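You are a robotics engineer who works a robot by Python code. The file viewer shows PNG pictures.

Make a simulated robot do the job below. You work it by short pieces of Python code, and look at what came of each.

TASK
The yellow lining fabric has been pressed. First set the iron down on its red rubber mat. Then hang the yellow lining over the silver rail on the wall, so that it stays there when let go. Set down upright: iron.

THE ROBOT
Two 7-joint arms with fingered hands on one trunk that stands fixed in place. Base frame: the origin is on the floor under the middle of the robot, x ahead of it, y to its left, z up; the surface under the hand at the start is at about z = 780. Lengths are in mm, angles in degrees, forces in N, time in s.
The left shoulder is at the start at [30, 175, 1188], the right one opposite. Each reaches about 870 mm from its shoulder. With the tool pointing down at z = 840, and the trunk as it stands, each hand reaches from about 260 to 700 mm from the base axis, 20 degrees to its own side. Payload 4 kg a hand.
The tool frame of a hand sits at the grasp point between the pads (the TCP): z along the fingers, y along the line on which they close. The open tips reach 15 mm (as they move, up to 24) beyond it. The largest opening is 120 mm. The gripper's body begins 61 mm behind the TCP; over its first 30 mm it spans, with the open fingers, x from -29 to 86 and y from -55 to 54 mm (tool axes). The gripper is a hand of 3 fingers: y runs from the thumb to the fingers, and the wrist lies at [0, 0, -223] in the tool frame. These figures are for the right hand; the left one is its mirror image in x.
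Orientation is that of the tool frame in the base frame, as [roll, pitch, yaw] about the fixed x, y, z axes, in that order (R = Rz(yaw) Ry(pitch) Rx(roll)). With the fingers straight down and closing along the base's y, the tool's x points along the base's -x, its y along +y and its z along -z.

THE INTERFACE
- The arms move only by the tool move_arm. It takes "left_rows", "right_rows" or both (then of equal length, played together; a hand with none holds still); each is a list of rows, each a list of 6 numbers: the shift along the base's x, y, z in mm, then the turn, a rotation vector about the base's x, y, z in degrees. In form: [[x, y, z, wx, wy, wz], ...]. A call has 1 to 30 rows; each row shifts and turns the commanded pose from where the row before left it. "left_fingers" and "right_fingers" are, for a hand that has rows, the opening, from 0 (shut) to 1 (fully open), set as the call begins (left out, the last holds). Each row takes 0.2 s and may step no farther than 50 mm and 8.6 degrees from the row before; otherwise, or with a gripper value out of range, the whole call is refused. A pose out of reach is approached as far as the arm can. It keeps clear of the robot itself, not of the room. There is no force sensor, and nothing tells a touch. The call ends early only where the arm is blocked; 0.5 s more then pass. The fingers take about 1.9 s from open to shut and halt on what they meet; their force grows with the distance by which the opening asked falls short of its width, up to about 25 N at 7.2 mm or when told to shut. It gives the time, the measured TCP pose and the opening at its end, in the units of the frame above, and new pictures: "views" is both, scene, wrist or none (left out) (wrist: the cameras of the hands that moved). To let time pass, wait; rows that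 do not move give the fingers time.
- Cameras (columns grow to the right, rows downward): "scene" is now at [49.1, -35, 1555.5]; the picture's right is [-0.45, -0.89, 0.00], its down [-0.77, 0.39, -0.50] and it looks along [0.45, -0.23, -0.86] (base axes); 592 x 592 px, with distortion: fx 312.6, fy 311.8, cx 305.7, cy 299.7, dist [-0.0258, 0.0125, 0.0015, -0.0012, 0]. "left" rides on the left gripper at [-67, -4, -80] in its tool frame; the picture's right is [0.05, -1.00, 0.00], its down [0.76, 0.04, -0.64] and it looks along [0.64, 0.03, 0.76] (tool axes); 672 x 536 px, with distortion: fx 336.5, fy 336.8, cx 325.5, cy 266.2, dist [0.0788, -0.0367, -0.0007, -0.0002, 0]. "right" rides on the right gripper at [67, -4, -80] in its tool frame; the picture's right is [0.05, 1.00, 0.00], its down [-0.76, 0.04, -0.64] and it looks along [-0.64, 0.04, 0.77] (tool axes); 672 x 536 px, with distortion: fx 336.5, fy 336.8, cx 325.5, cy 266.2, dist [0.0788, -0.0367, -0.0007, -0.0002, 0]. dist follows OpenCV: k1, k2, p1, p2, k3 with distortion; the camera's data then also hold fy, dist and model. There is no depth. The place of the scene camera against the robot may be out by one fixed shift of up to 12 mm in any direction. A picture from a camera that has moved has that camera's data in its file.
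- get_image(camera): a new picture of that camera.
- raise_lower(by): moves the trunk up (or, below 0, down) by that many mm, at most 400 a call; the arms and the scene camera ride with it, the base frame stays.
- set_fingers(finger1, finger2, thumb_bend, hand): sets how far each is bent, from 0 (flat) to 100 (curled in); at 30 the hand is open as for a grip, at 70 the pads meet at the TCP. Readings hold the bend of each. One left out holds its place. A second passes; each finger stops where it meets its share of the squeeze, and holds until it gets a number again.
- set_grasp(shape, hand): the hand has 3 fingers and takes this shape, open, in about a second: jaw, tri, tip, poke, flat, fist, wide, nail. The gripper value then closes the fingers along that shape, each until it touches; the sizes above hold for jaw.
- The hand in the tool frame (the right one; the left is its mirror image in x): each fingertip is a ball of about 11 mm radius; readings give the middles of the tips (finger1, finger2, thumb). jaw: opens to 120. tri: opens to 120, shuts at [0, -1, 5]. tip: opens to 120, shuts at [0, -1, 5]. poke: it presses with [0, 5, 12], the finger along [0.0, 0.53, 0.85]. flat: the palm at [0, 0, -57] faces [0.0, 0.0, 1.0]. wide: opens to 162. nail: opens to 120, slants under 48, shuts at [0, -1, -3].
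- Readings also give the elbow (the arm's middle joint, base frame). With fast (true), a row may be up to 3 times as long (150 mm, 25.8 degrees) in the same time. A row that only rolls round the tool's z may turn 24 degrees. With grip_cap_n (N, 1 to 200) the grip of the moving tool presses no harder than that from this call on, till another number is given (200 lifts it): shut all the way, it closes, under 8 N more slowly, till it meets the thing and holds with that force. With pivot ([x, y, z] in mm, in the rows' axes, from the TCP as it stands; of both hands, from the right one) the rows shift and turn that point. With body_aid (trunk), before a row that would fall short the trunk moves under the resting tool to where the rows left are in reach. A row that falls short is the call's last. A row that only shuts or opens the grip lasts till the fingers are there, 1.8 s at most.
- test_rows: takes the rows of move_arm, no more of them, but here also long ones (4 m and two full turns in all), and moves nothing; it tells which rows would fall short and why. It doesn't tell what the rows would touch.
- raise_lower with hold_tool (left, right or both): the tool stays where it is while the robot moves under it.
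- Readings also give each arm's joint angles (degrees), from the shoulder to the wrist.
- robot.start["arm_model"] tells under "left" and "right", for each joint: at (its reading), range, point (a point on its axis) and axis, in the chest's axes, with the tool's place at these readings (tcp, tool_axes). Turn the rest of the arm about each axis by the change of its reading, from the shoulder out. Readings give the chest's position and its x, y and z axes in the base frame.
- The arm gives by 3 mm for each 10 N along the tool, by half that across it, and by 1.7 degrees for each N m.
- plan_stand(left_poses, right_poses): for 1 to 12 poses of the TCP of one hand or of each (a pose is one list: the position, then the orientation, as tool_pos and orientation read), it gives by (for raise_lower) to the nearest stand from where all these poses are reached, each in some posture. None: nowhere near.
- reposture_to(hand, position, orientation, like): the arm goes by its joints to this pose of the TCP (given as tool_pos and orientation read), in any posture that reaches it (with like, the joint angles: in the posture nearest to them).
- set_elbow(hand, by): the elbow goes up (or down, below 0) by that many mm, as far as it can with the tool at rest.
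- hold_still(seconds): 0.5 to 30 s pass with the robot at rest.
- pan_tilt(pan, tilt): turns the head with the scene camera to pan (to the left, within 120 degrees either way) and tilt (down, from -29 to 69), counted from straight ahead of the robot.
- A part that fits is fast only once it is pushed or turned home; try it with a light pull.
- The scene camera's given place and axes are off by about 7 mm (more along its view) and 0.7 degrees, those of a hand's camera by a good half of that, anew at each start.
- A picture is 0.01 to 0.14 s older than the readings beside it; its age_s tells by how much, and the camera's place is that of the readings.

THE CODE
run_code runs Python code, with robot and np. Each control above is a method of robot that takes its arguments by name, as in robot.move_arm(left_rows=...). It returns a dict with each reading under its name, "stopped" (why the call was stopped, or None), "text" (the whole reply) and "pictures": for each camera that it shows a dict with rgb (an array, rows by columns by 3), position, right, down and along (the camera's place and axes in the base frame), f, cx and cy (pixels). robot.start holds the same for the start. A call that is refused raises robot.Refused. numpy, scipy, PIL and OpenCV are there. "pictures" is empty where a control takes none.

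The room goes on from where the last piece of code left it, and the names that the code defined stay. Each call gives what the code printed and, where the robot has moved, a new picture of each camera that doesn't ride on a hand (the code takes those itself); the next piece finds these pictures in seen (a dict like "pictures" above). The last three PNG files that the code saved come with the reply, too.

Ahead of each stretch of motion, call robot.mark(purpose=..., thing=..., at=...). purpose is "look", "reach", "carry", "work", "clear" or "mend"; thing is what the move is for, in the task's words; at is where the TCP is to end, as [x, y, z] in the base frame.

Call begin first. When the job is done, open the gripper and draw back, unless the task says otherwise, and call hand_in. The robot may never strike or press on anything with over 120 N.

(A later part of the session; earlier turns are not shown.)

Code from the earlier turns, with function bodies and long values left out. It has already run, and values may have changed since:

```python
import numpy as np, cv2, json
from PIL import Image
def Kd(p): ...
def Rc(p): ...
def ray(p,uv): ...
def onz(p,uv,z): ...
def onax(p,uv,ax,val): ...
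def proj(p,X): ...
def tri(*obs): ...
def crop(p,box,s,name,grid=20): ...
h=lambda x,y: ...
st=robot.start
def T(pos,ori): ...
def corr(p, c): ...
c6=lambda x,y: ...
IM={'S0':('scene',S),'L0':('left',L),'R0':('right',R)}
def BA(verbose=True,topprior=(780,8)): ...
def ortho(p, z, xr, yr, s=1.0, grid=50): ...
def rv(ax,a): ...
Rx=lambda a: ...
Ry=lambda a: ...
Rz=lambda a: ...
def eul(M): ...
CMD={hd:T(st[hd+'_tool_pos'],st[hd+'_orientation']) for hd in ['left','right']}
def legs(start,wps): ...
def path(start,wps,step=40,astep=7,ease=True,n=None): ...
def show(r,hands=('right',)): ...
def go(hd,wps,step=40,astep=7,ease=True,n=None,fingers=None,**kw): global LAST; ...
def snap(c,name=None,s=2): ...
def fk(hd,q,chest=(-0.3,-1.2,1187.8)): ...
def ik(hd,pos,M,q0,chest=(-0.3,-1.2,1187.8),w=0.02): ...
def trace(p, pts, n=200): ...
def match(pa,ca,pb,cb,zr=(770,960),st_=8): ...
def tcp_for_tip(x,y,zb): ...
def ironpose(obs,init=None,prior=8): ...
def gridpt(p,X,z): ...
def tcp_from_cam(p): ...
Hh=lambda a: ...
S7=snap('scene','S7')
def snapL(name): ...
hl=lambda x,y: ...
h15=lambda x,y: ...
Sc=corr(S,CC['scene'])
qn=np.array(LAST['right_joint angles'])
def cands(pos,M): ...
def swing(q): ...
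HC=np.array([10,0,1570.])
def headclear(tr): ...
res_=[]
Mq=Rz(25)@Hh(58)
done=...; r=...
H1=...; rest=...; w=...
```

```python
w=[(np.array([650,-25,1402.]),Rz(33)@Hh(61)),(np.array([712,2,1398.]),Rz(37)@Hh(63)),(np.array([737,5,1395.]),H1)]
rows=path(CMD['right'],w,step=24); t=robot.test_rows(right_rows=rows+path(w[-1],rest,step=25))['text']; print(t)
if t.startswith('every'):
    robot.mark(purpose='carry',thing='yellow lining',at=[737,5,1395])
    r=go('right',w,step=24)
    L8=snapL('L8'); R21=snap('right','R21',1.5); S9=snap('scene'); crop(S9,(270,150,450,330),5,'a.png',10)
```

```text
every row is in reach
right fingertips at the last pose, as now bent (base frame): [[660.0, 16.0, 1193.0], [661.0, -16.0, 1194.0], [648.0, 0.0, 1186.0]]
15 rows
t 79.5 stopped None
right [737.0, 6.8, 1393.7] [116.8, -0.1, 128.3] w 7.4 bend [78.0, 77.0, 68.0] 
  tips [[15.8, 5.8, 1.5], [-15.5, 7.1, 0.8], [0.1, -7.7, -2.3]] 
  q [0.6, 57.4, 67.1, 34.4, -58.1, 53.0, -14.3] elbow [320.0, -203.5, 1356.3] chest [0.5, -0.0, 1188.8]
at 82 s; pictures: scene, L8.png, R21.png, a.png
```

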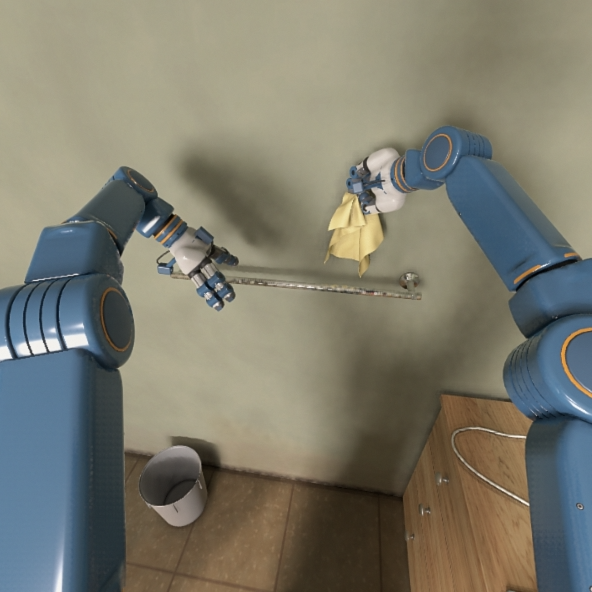

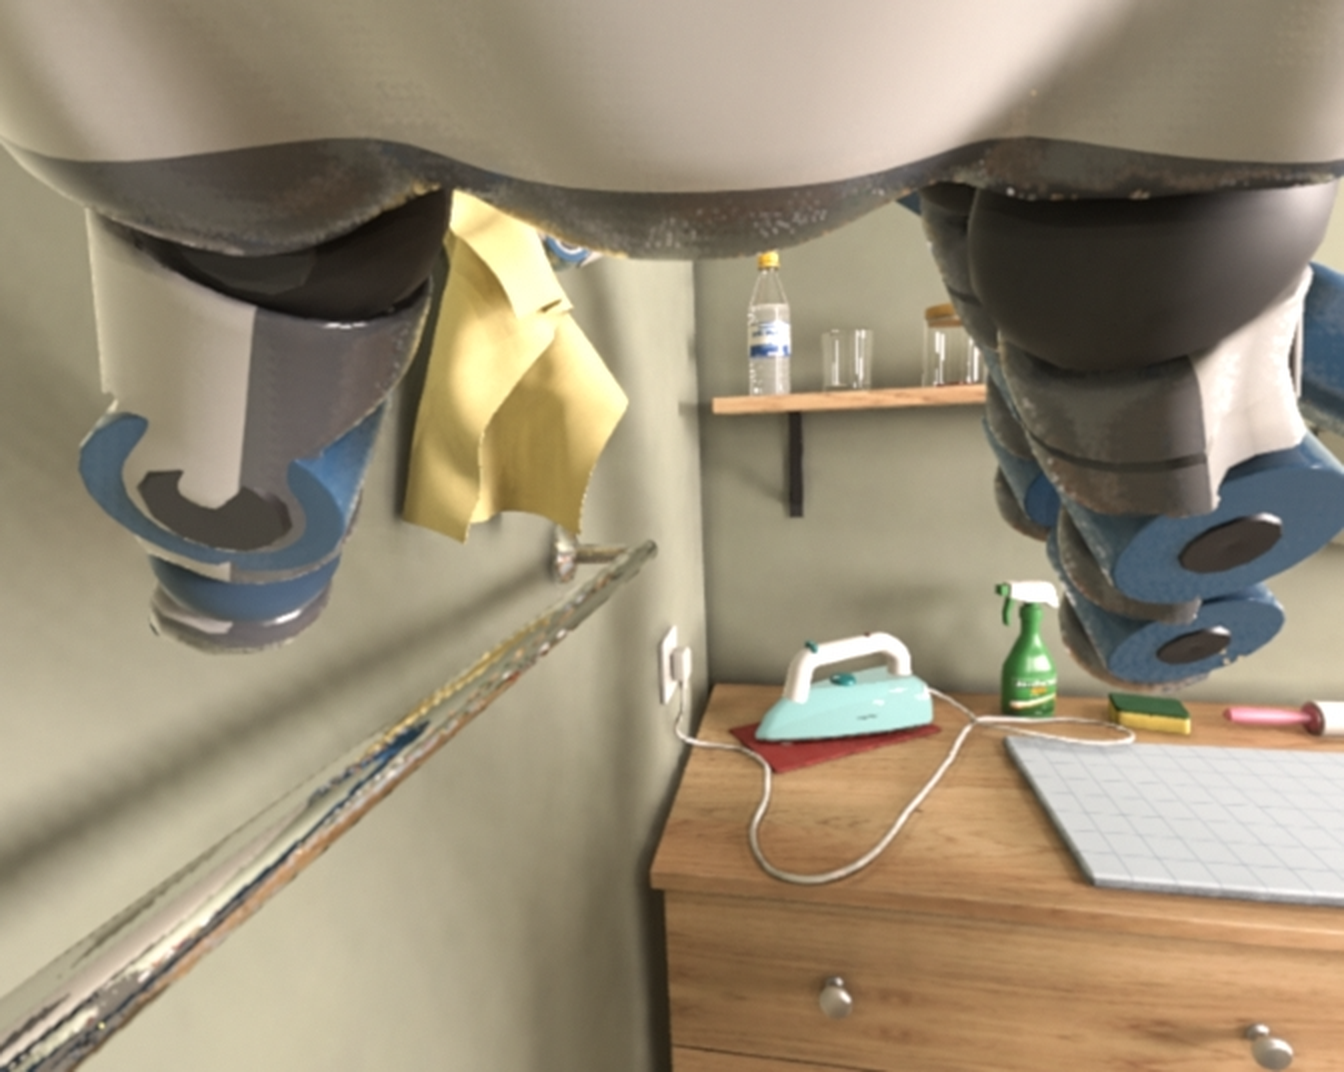

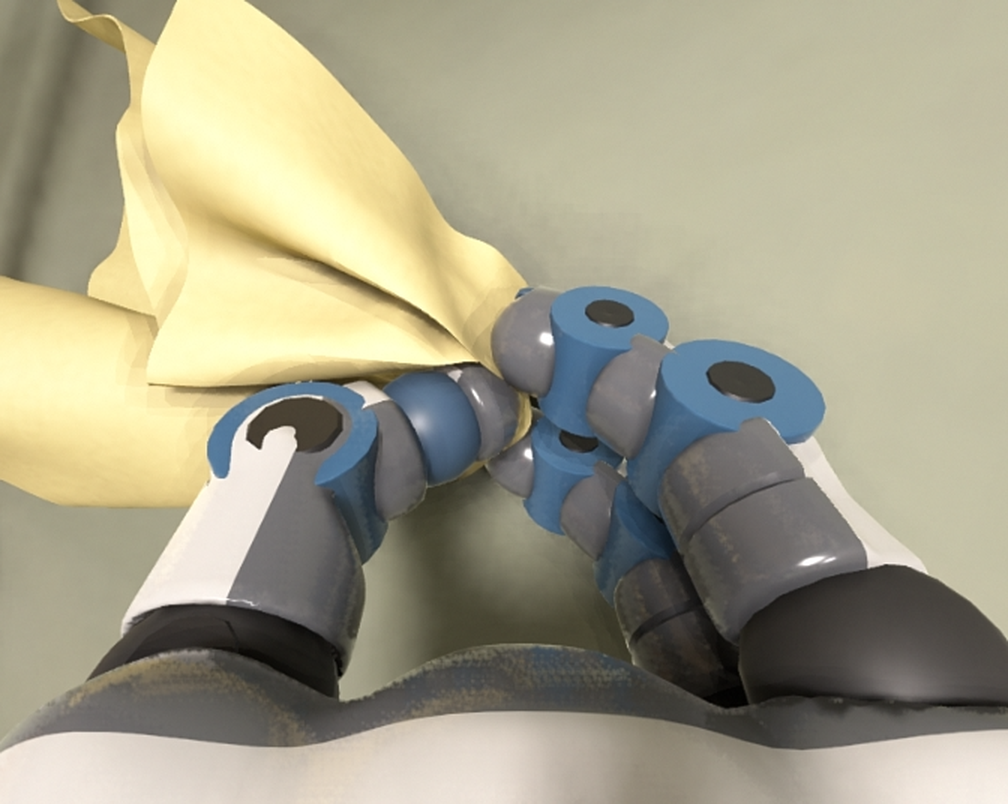

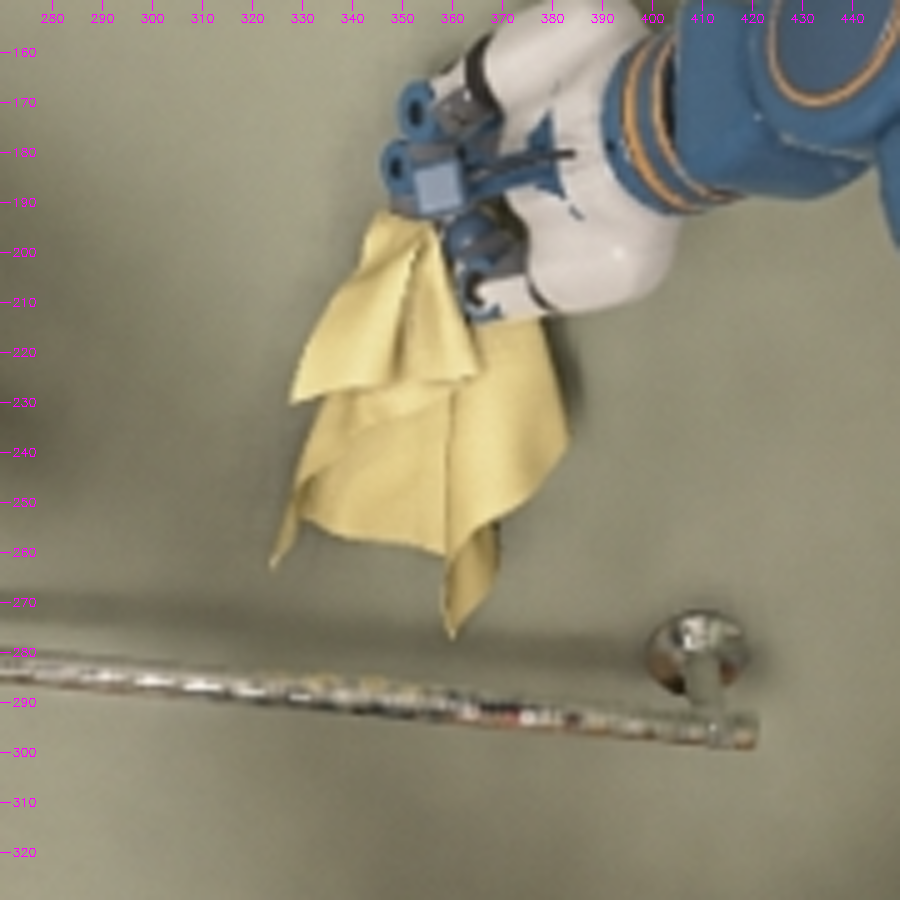

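```python
c5=lambda x,y:(270+x/5-.5,150+y/5-.5)
print('A',tri((L8,hl(465,542)),(S9,c5(273,570))))
print('B',tri((L8,hl(578,537)),(S9,c5(452,639))))
print('wing',tri((L8,hl(628,402)),(S9,c5(570,440))))
print('topflap',tri((L8,hl(517,316)),(S9,c5(291,403))))
print('rail end',tri((L8,hl(651,546)),(S9,c5(757,732))))
```

```text
A (array([ 735.4,   73.5, 1220.8]), [2.1, 2.1])
B (array([ 710.4,  -12.4, 1207.1]), [1.0, 1.0])
wing (array([ 693.2,  -52.7, 1299.9]), [17.2, 17.2])
topflap (array([ 703.2,   65.5, 1320.8]), [1.5, 1.5])
rail end (array([ 701.1, -154.2, 1175.9]), [1.6, 1.6])
at 82 s; pictures: none, as the robot has not moved
```

```python
H2=Rz(42)@Hh(63)
w=[(np.array([739,0,1368.]),H2),(np.array([739,-3,1330.]),H2)]
robot.mark(purpose='carry',thing='yellow lining',at=[739,-3,1330])
r=go('right',w,step=11)
L9=snapL('L9'); S10=snap('scene'); crop(S10,(270,170,450,350),5,'a.png',10)
```

```text
8 rows
t 83.6 stopped None
right [739.1, -3.2, 1329.3] [116.9, 0.1, 132.0] w 7.4 bend [78.0, 77.0, 68.0] 
  tips [[15.8, 5.8, 1.5], [-15.5, 7.1, 0.8], [0.1, -7.7, -2.3]] 
  q [11.4, 59.6, 70.7, 48.6, -58.0, 46.0, -15.5] elbow [322.9, -252.4, 1325.2] chest [1.4, -0.6, 1186.2]
at 84 s; pictures: scene, L9.png, a.png
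```

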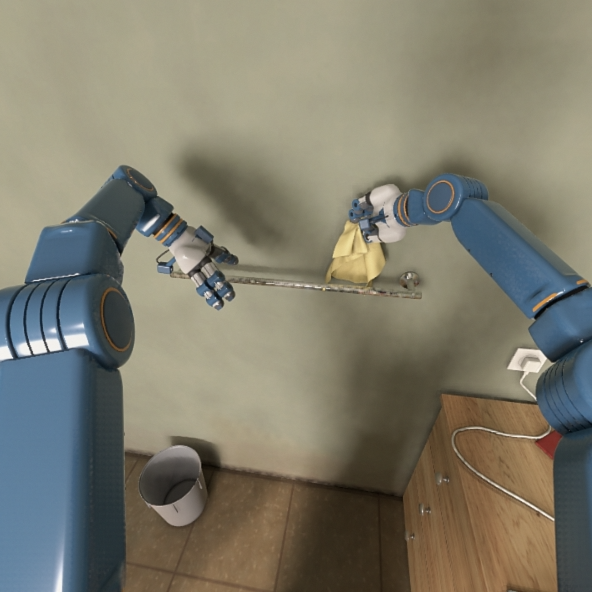

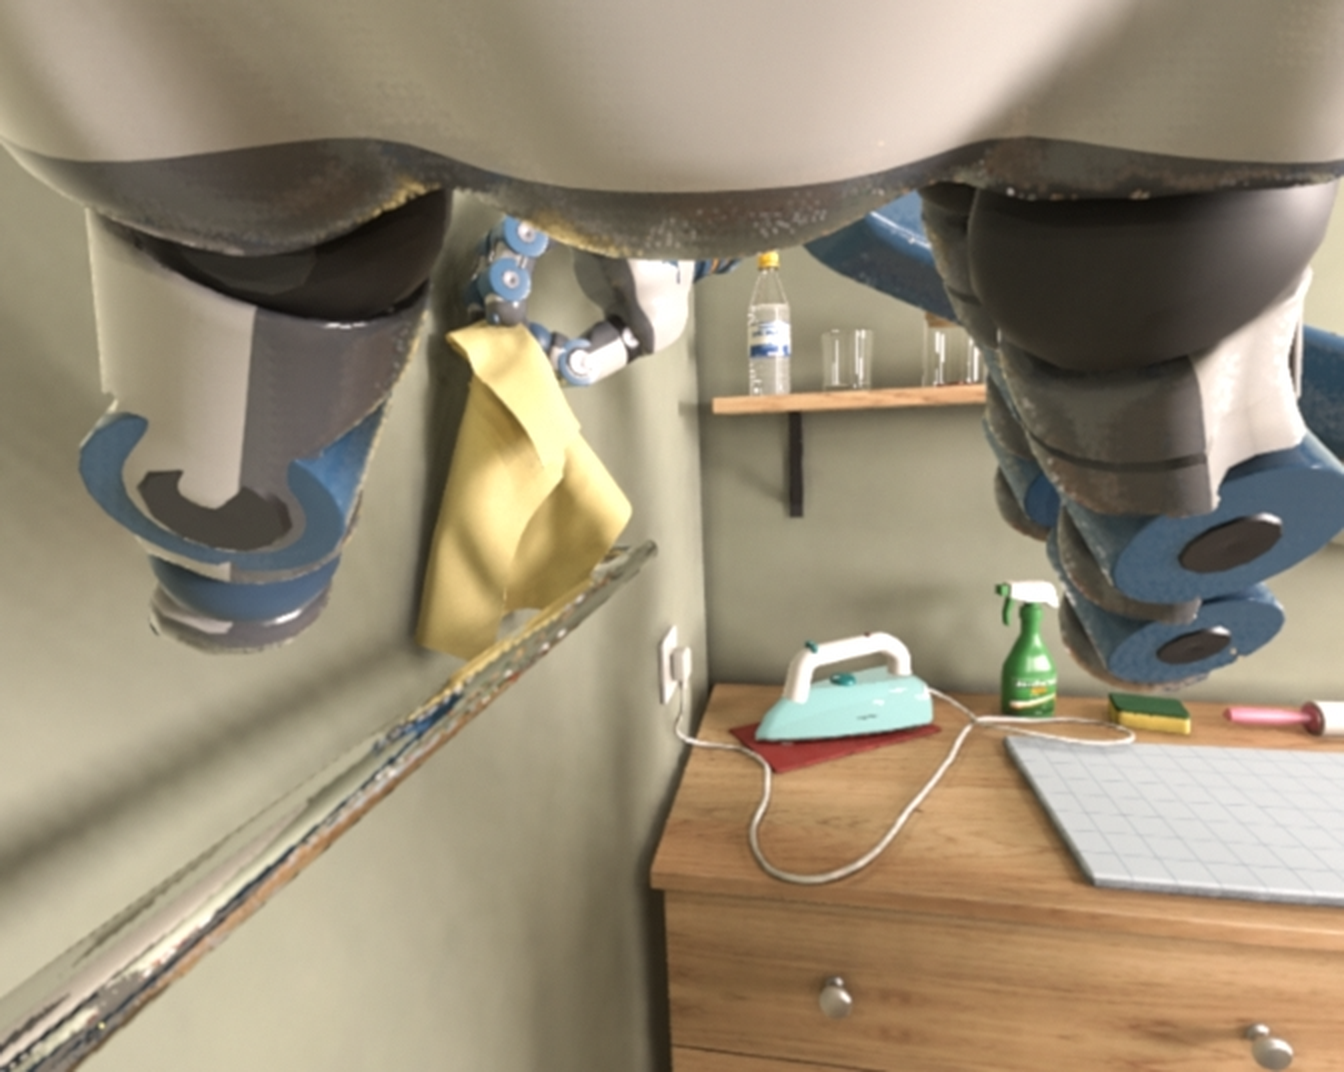

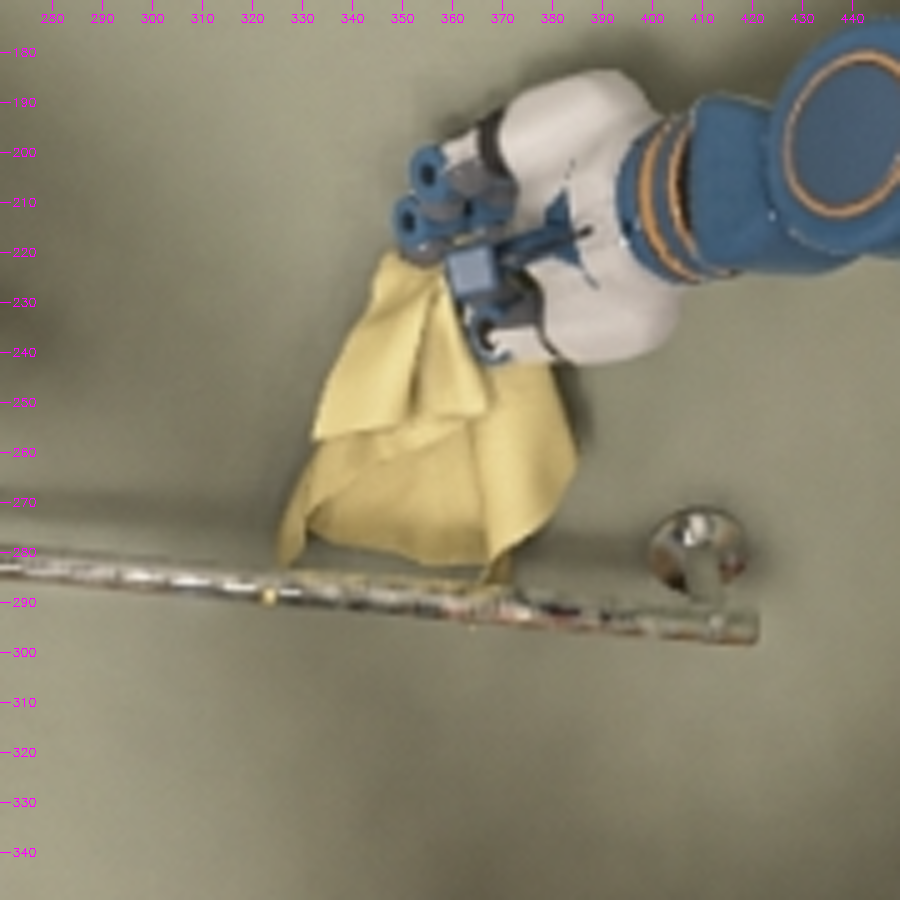

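```python
H3=Rz(28)@Hh(46)
w=[(np.array([737,-3,1280.]),Rz(38)@Hh(56)),(np.array([732,-3,1229.]),H3)]
print(robot.test_rows(right_rows=path(CMD['right'],w,step=14,astep=4))['text'])
robot.mark(purpose='carry',thing='yellow lining',at=[732,-3,1229])
r=go('right',w,step=14,astep=4)
L10=snapL('L10'); S11=snap('scene'); crop(S11,(270,190,450,370),5,'a.png',10); R22=snap('right','R22',1.5)
```

```text
every row is in reach
right fingertips at the last pose, as now bent (base frame): [[729.0, 13.0, 1233.0], [744.0, -15.0, 1233.0], [726.0, -6.0, 1225.0]]
10 rows
t 86.0 stopped None
right [732.5, -3.2, 1229.7] [133.9, -0.1, 118.3] w 7.4 bend [78.0, 77.0, 68.0] 
  tips [[15.8, 5.8, 1.5], [-15.5, 7.1, 0.8], [0.1, -7.7, -2.3]] 
  q [6.5, 58.8, 55.5, 54.9, -68.5, 50.6, 10.2] elbow [329.1, -230.8, 1332.9] chest [1.2, -0.3, 1188.5]
at 87 s; pictures: scene, L10.png, a.png, R22.png
```

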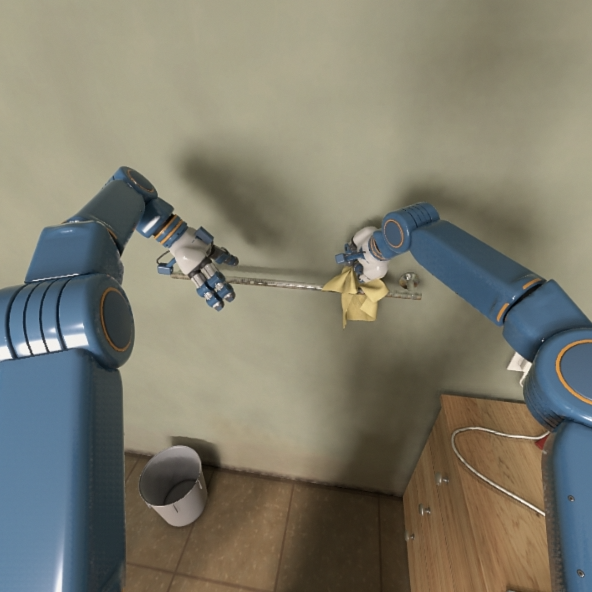

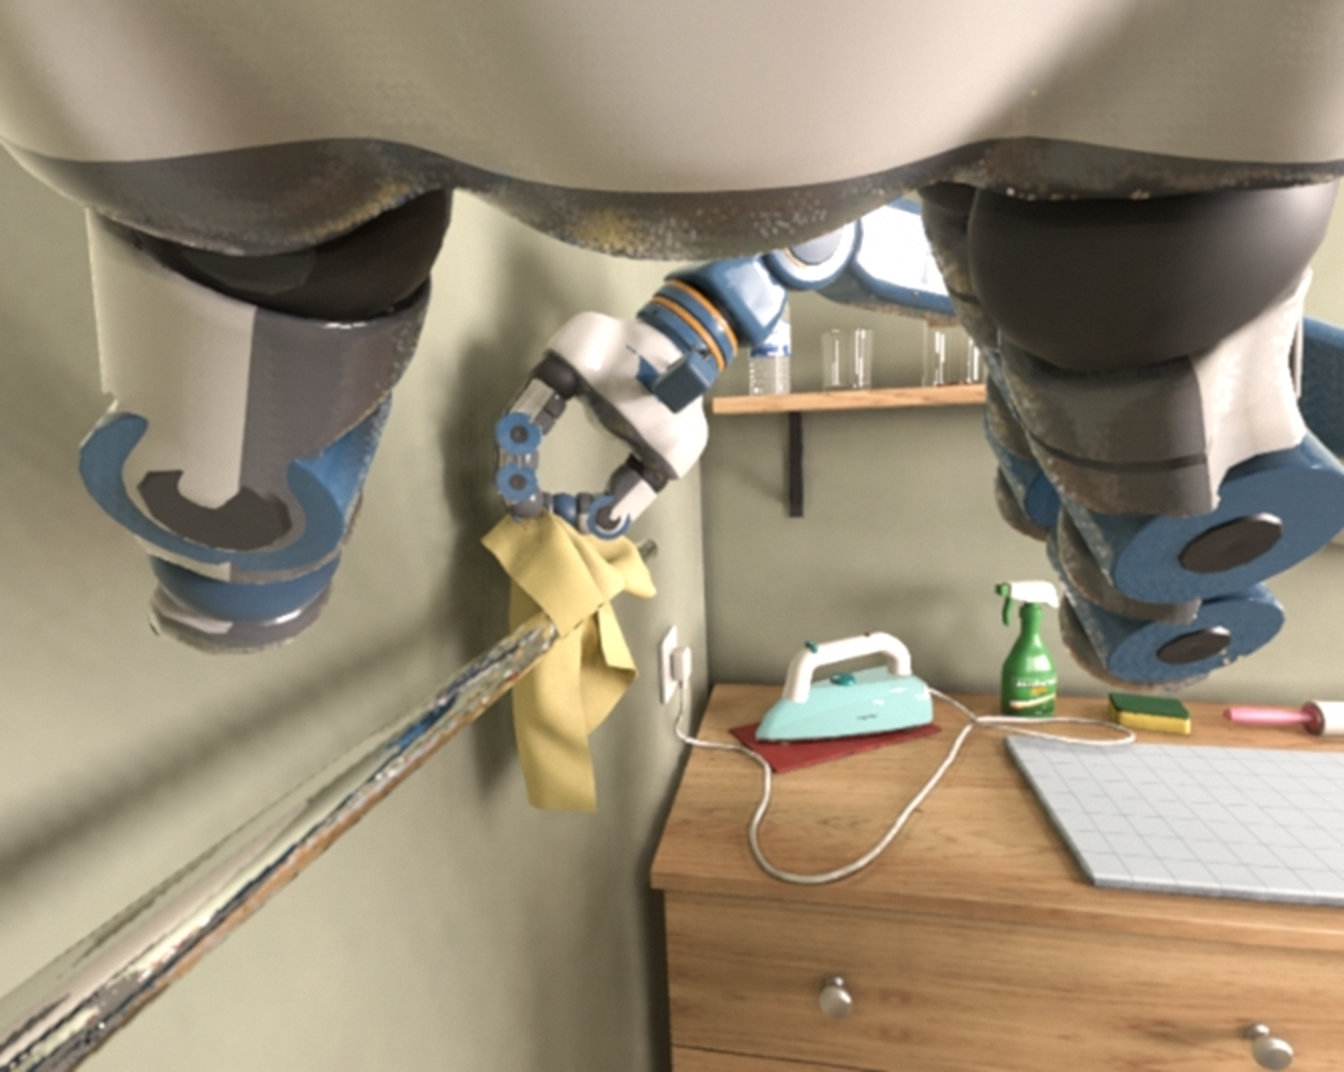

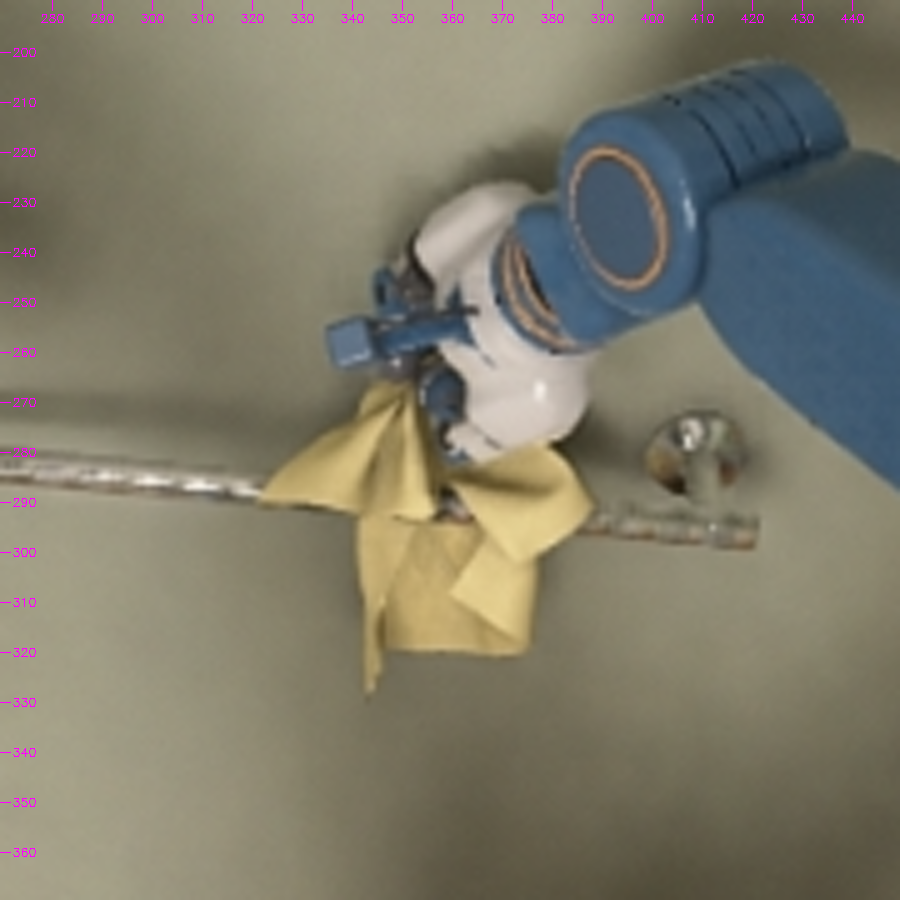

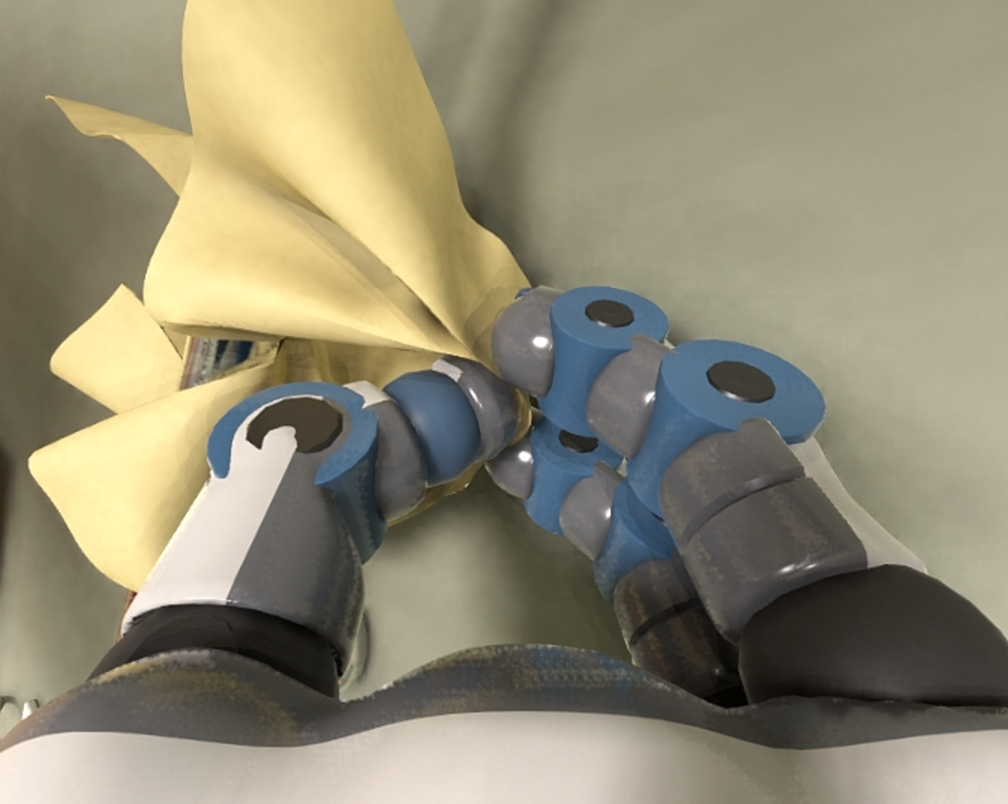

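```python
H4=Rz(10)@Hh(44)
w=[(np.array([702,-2,1225.]),Rz(21)@Hh(45)),(np.array([674,0,1213.]),Rz(14)@Hh(44)),(np.array([657,0,1194.]),H4)]
print(robot.test_rows(right_rows=path(CMD['right'],w,step=14,astep=4))['text'])
robot.mark(purpose='carry',thing='yellow lining',at=[657,0,1194])
r=go('right',w,step=14,astep=4)
L11=snapL('L11'); S12=snap('scene'); crop(S12,(270,210,450,390),5,'a.png',10); R23=snap('right','R23',1.5)
```

```text
every row is in reach
right fingertips at the last pose, as now bent (base frame): [[659.0, 17.0, 1197.0], [665.0, -15.0, 1198.0], [650.0, -1.0, 1190.0]]
9 rows
t 89.5 stopped None
right [657.1, 0.2, 1194.3] [136.0, -0.2, 99.9] w 7.4 bend [78.0, 77.0, 68.0] 
  tips [[15.8, 5.8, 1.5], [-15.5, 7.1, 0.8], [0.1, -7.7, -2.3]] 
  q [3.1, 44.5, 40.9, 84.2, -82.4, 46.8, 57.3] elbow [283.1, -240.5, 1396.4] chest [1.2, -0.6, 1188.5]
at 90 s; pictures: scene, L11.png, a.png, R23.png
```

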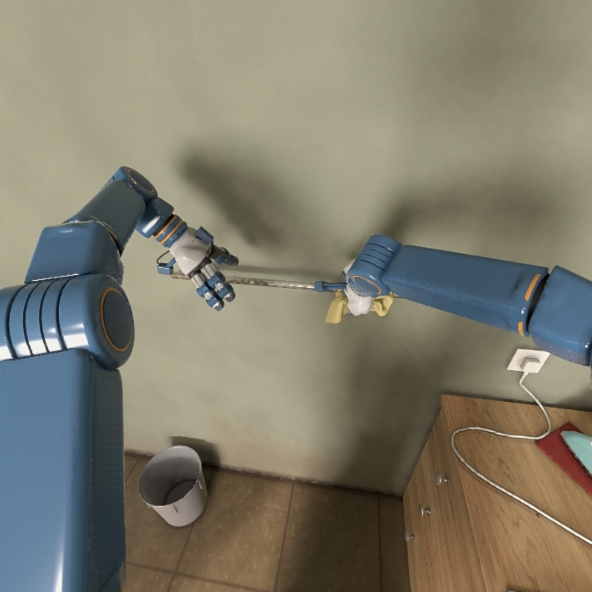

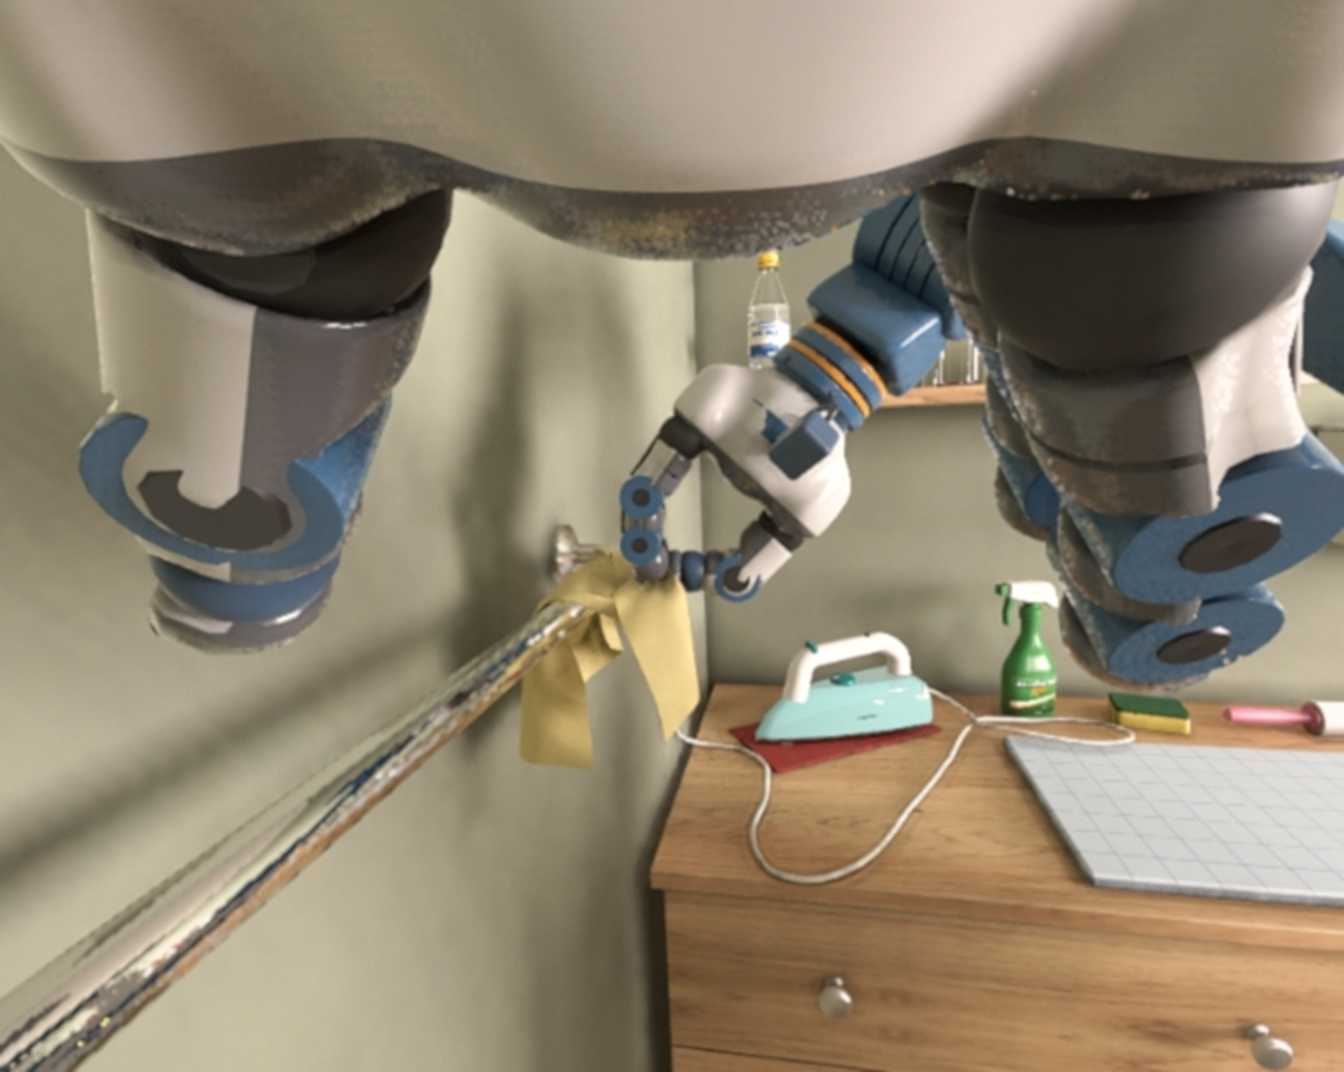

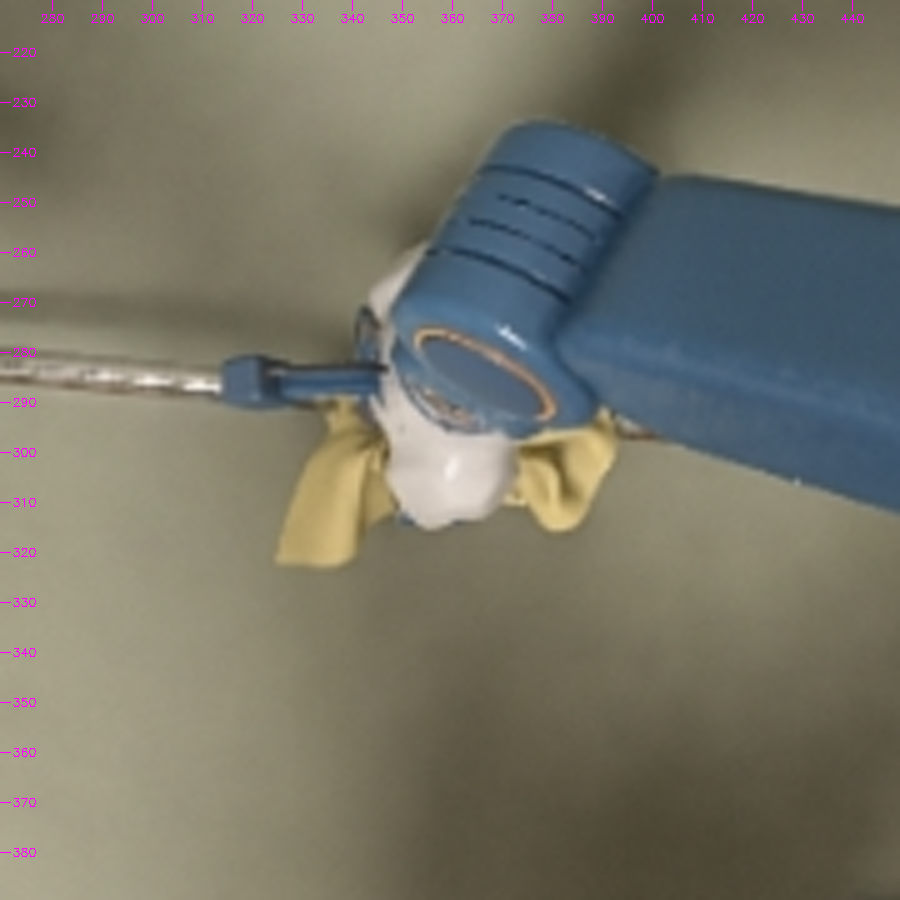

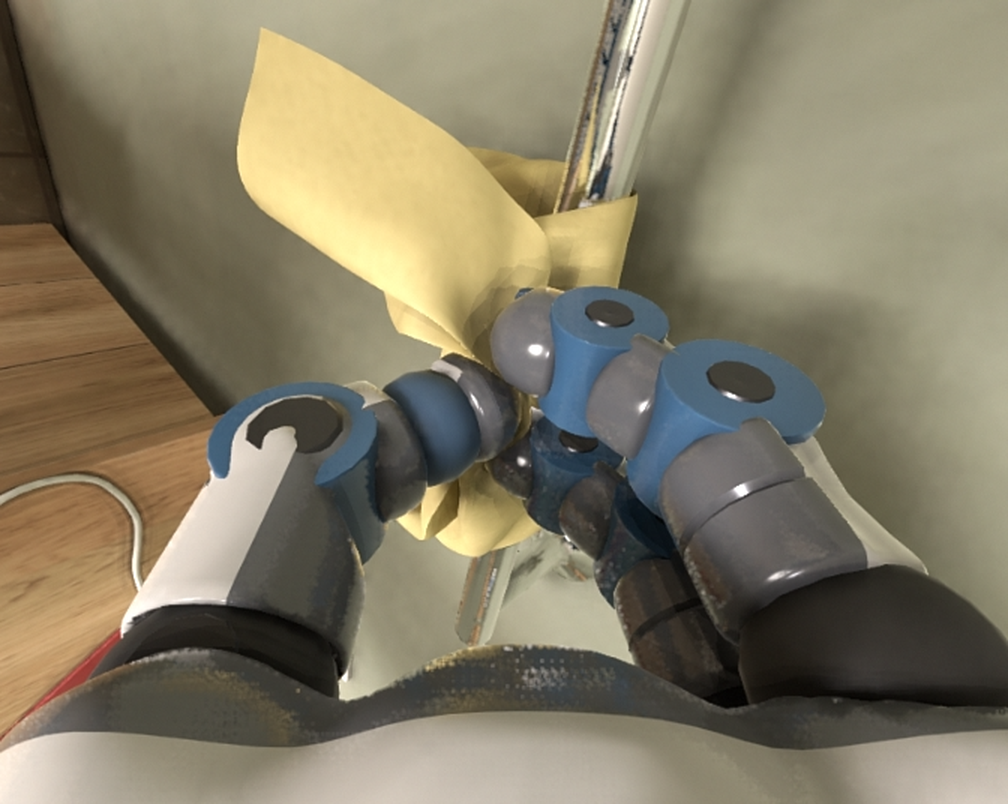

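```python
c5a=lambda x,y:(270+x/5-.5,190+y/5-.5); c5b=lambda x,y:(270+x/5-.5,210+y/5-.5)
A10=tri((L10,hl(596,811)),(S11,c5a(368,700))); print('A before',A10)
print('B before',tri((L10,hl(636,675)),(S11,c5a(453,597))))
print('bottom mid before',onax(S11,c5a(390,648),0,760).round(0),onax(S11,c5a(525,655),0,755).round(0),onax(L10,hl(531,806),0,755).round(0))
print('A now',onax(L11,hl(592,767),1,A10[0][1]).round(0),'edge',onax(L11,hl(521,760),1,A10[0][1]).round(0))
print('B now',onax(L11,hl(622,648),1,-25).round(0))
print('front corner',tri((L11,hl(668,742)),(S12,c5b(277,563)),(R23,h15(262,28))))
L11=snapL('L11'); im=Image.fromarray(IM['L11'][1]['rgb'][::-1,::-1][250:400,240:390]); im.resize((im.width*7,im.height*7),Image.BICUBIC).save('a.png')
```

```text
A before (array([ 701. ,   15.3, 1050.7]), [1.4, 1.4])
B before (array([ 685.9,  -19.4, 1125.6]), [8.2, 8.2])
bottom mid before [ 760.    6. 1040.] [ 755.  -67. 1048.] [ 755.  -17. 1031.]
A now [ 701.   15. 1076.] edge [ 744.   15. 1079.]
B now [ 691.  -25. 1134.]
front corner (array([ 647.1,   57.2, 1115.8]), [2.0, 1.8, 2.2])
at 90 s; pictures: L11.png, a.png
```

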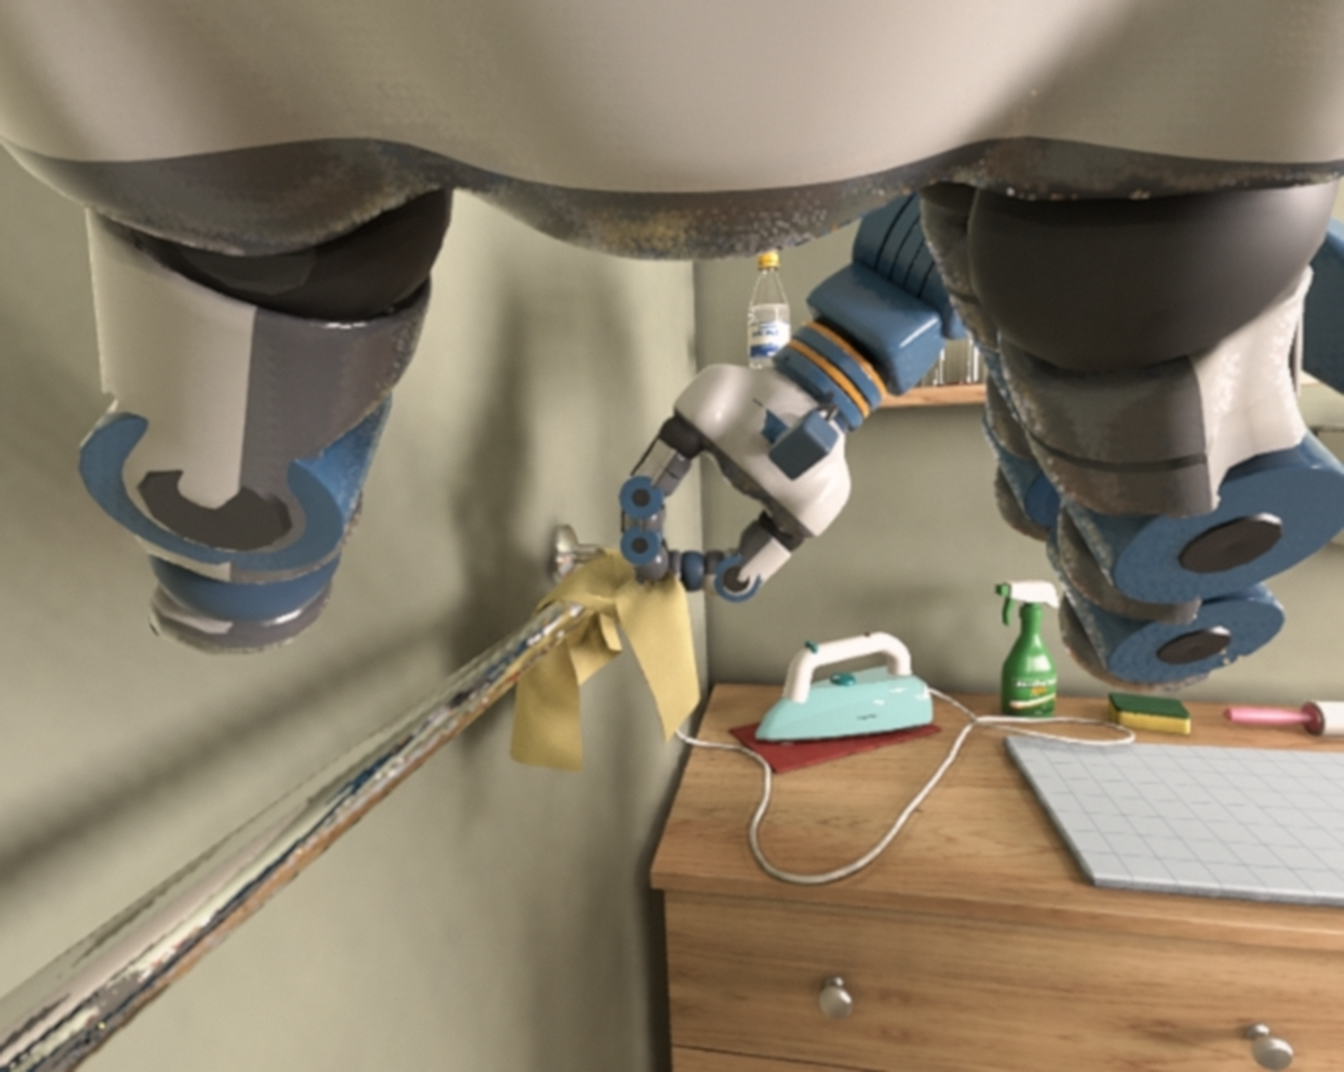

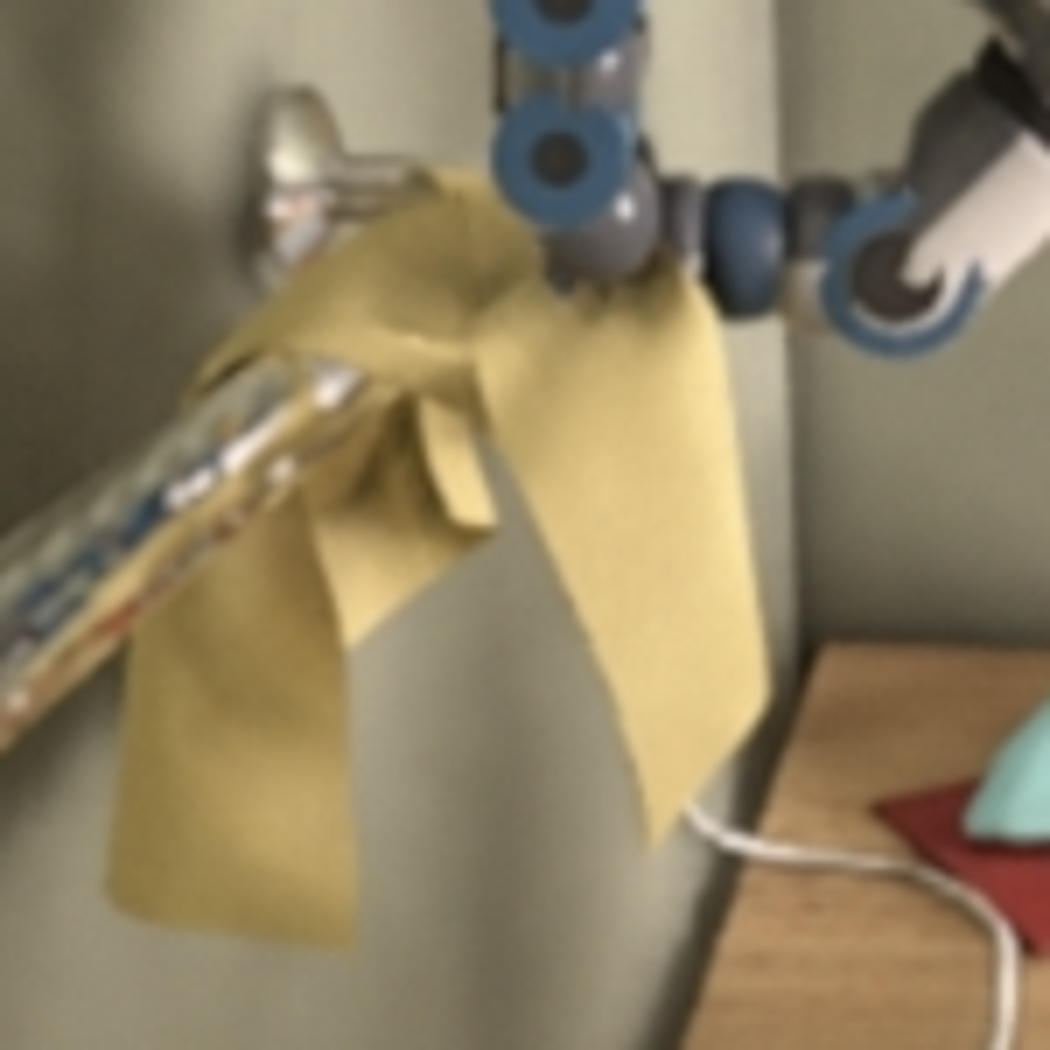

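```python
robot.mark(purpose='clear',thing='yellow lining',at=[540,-20,1260])
r=robot.move_arm(right_rows=[[2,0,0,0,0,0],[2,0,0,0,0,0],[1,0,0,0,0,0],[0,0,0,0,0,0],[0,0,0,0,0,0]],right_fingers=0.36); LAST=r; show(r)
CMD['right']=(CMD['right'][0]+[5,0,0],CMD['right'][1])
L12=snapL('L12'); R24=snap('right','R24',1.5)
```

```text
t 91.1 stopped None
right [662.4, -0.7, 1193.1] [136.0, -0.2, 99.9] w 42.3 bend [56.0, 56.0, 56.0] 
  tips [[15.8, 31.0, 5.0], [-14.7, 31.4, 4.8], [-0.1, -32.7, 3.1]] 
  q [2.9, 45.4, 40.8, 82.7, -82.1, 46.9, 56.3] elbow [285.0, -240.1, 1392.9] chest [1.1, -0.6, 1188.5]
at 92 s; pictures: scene, L12.png, R24.png
```

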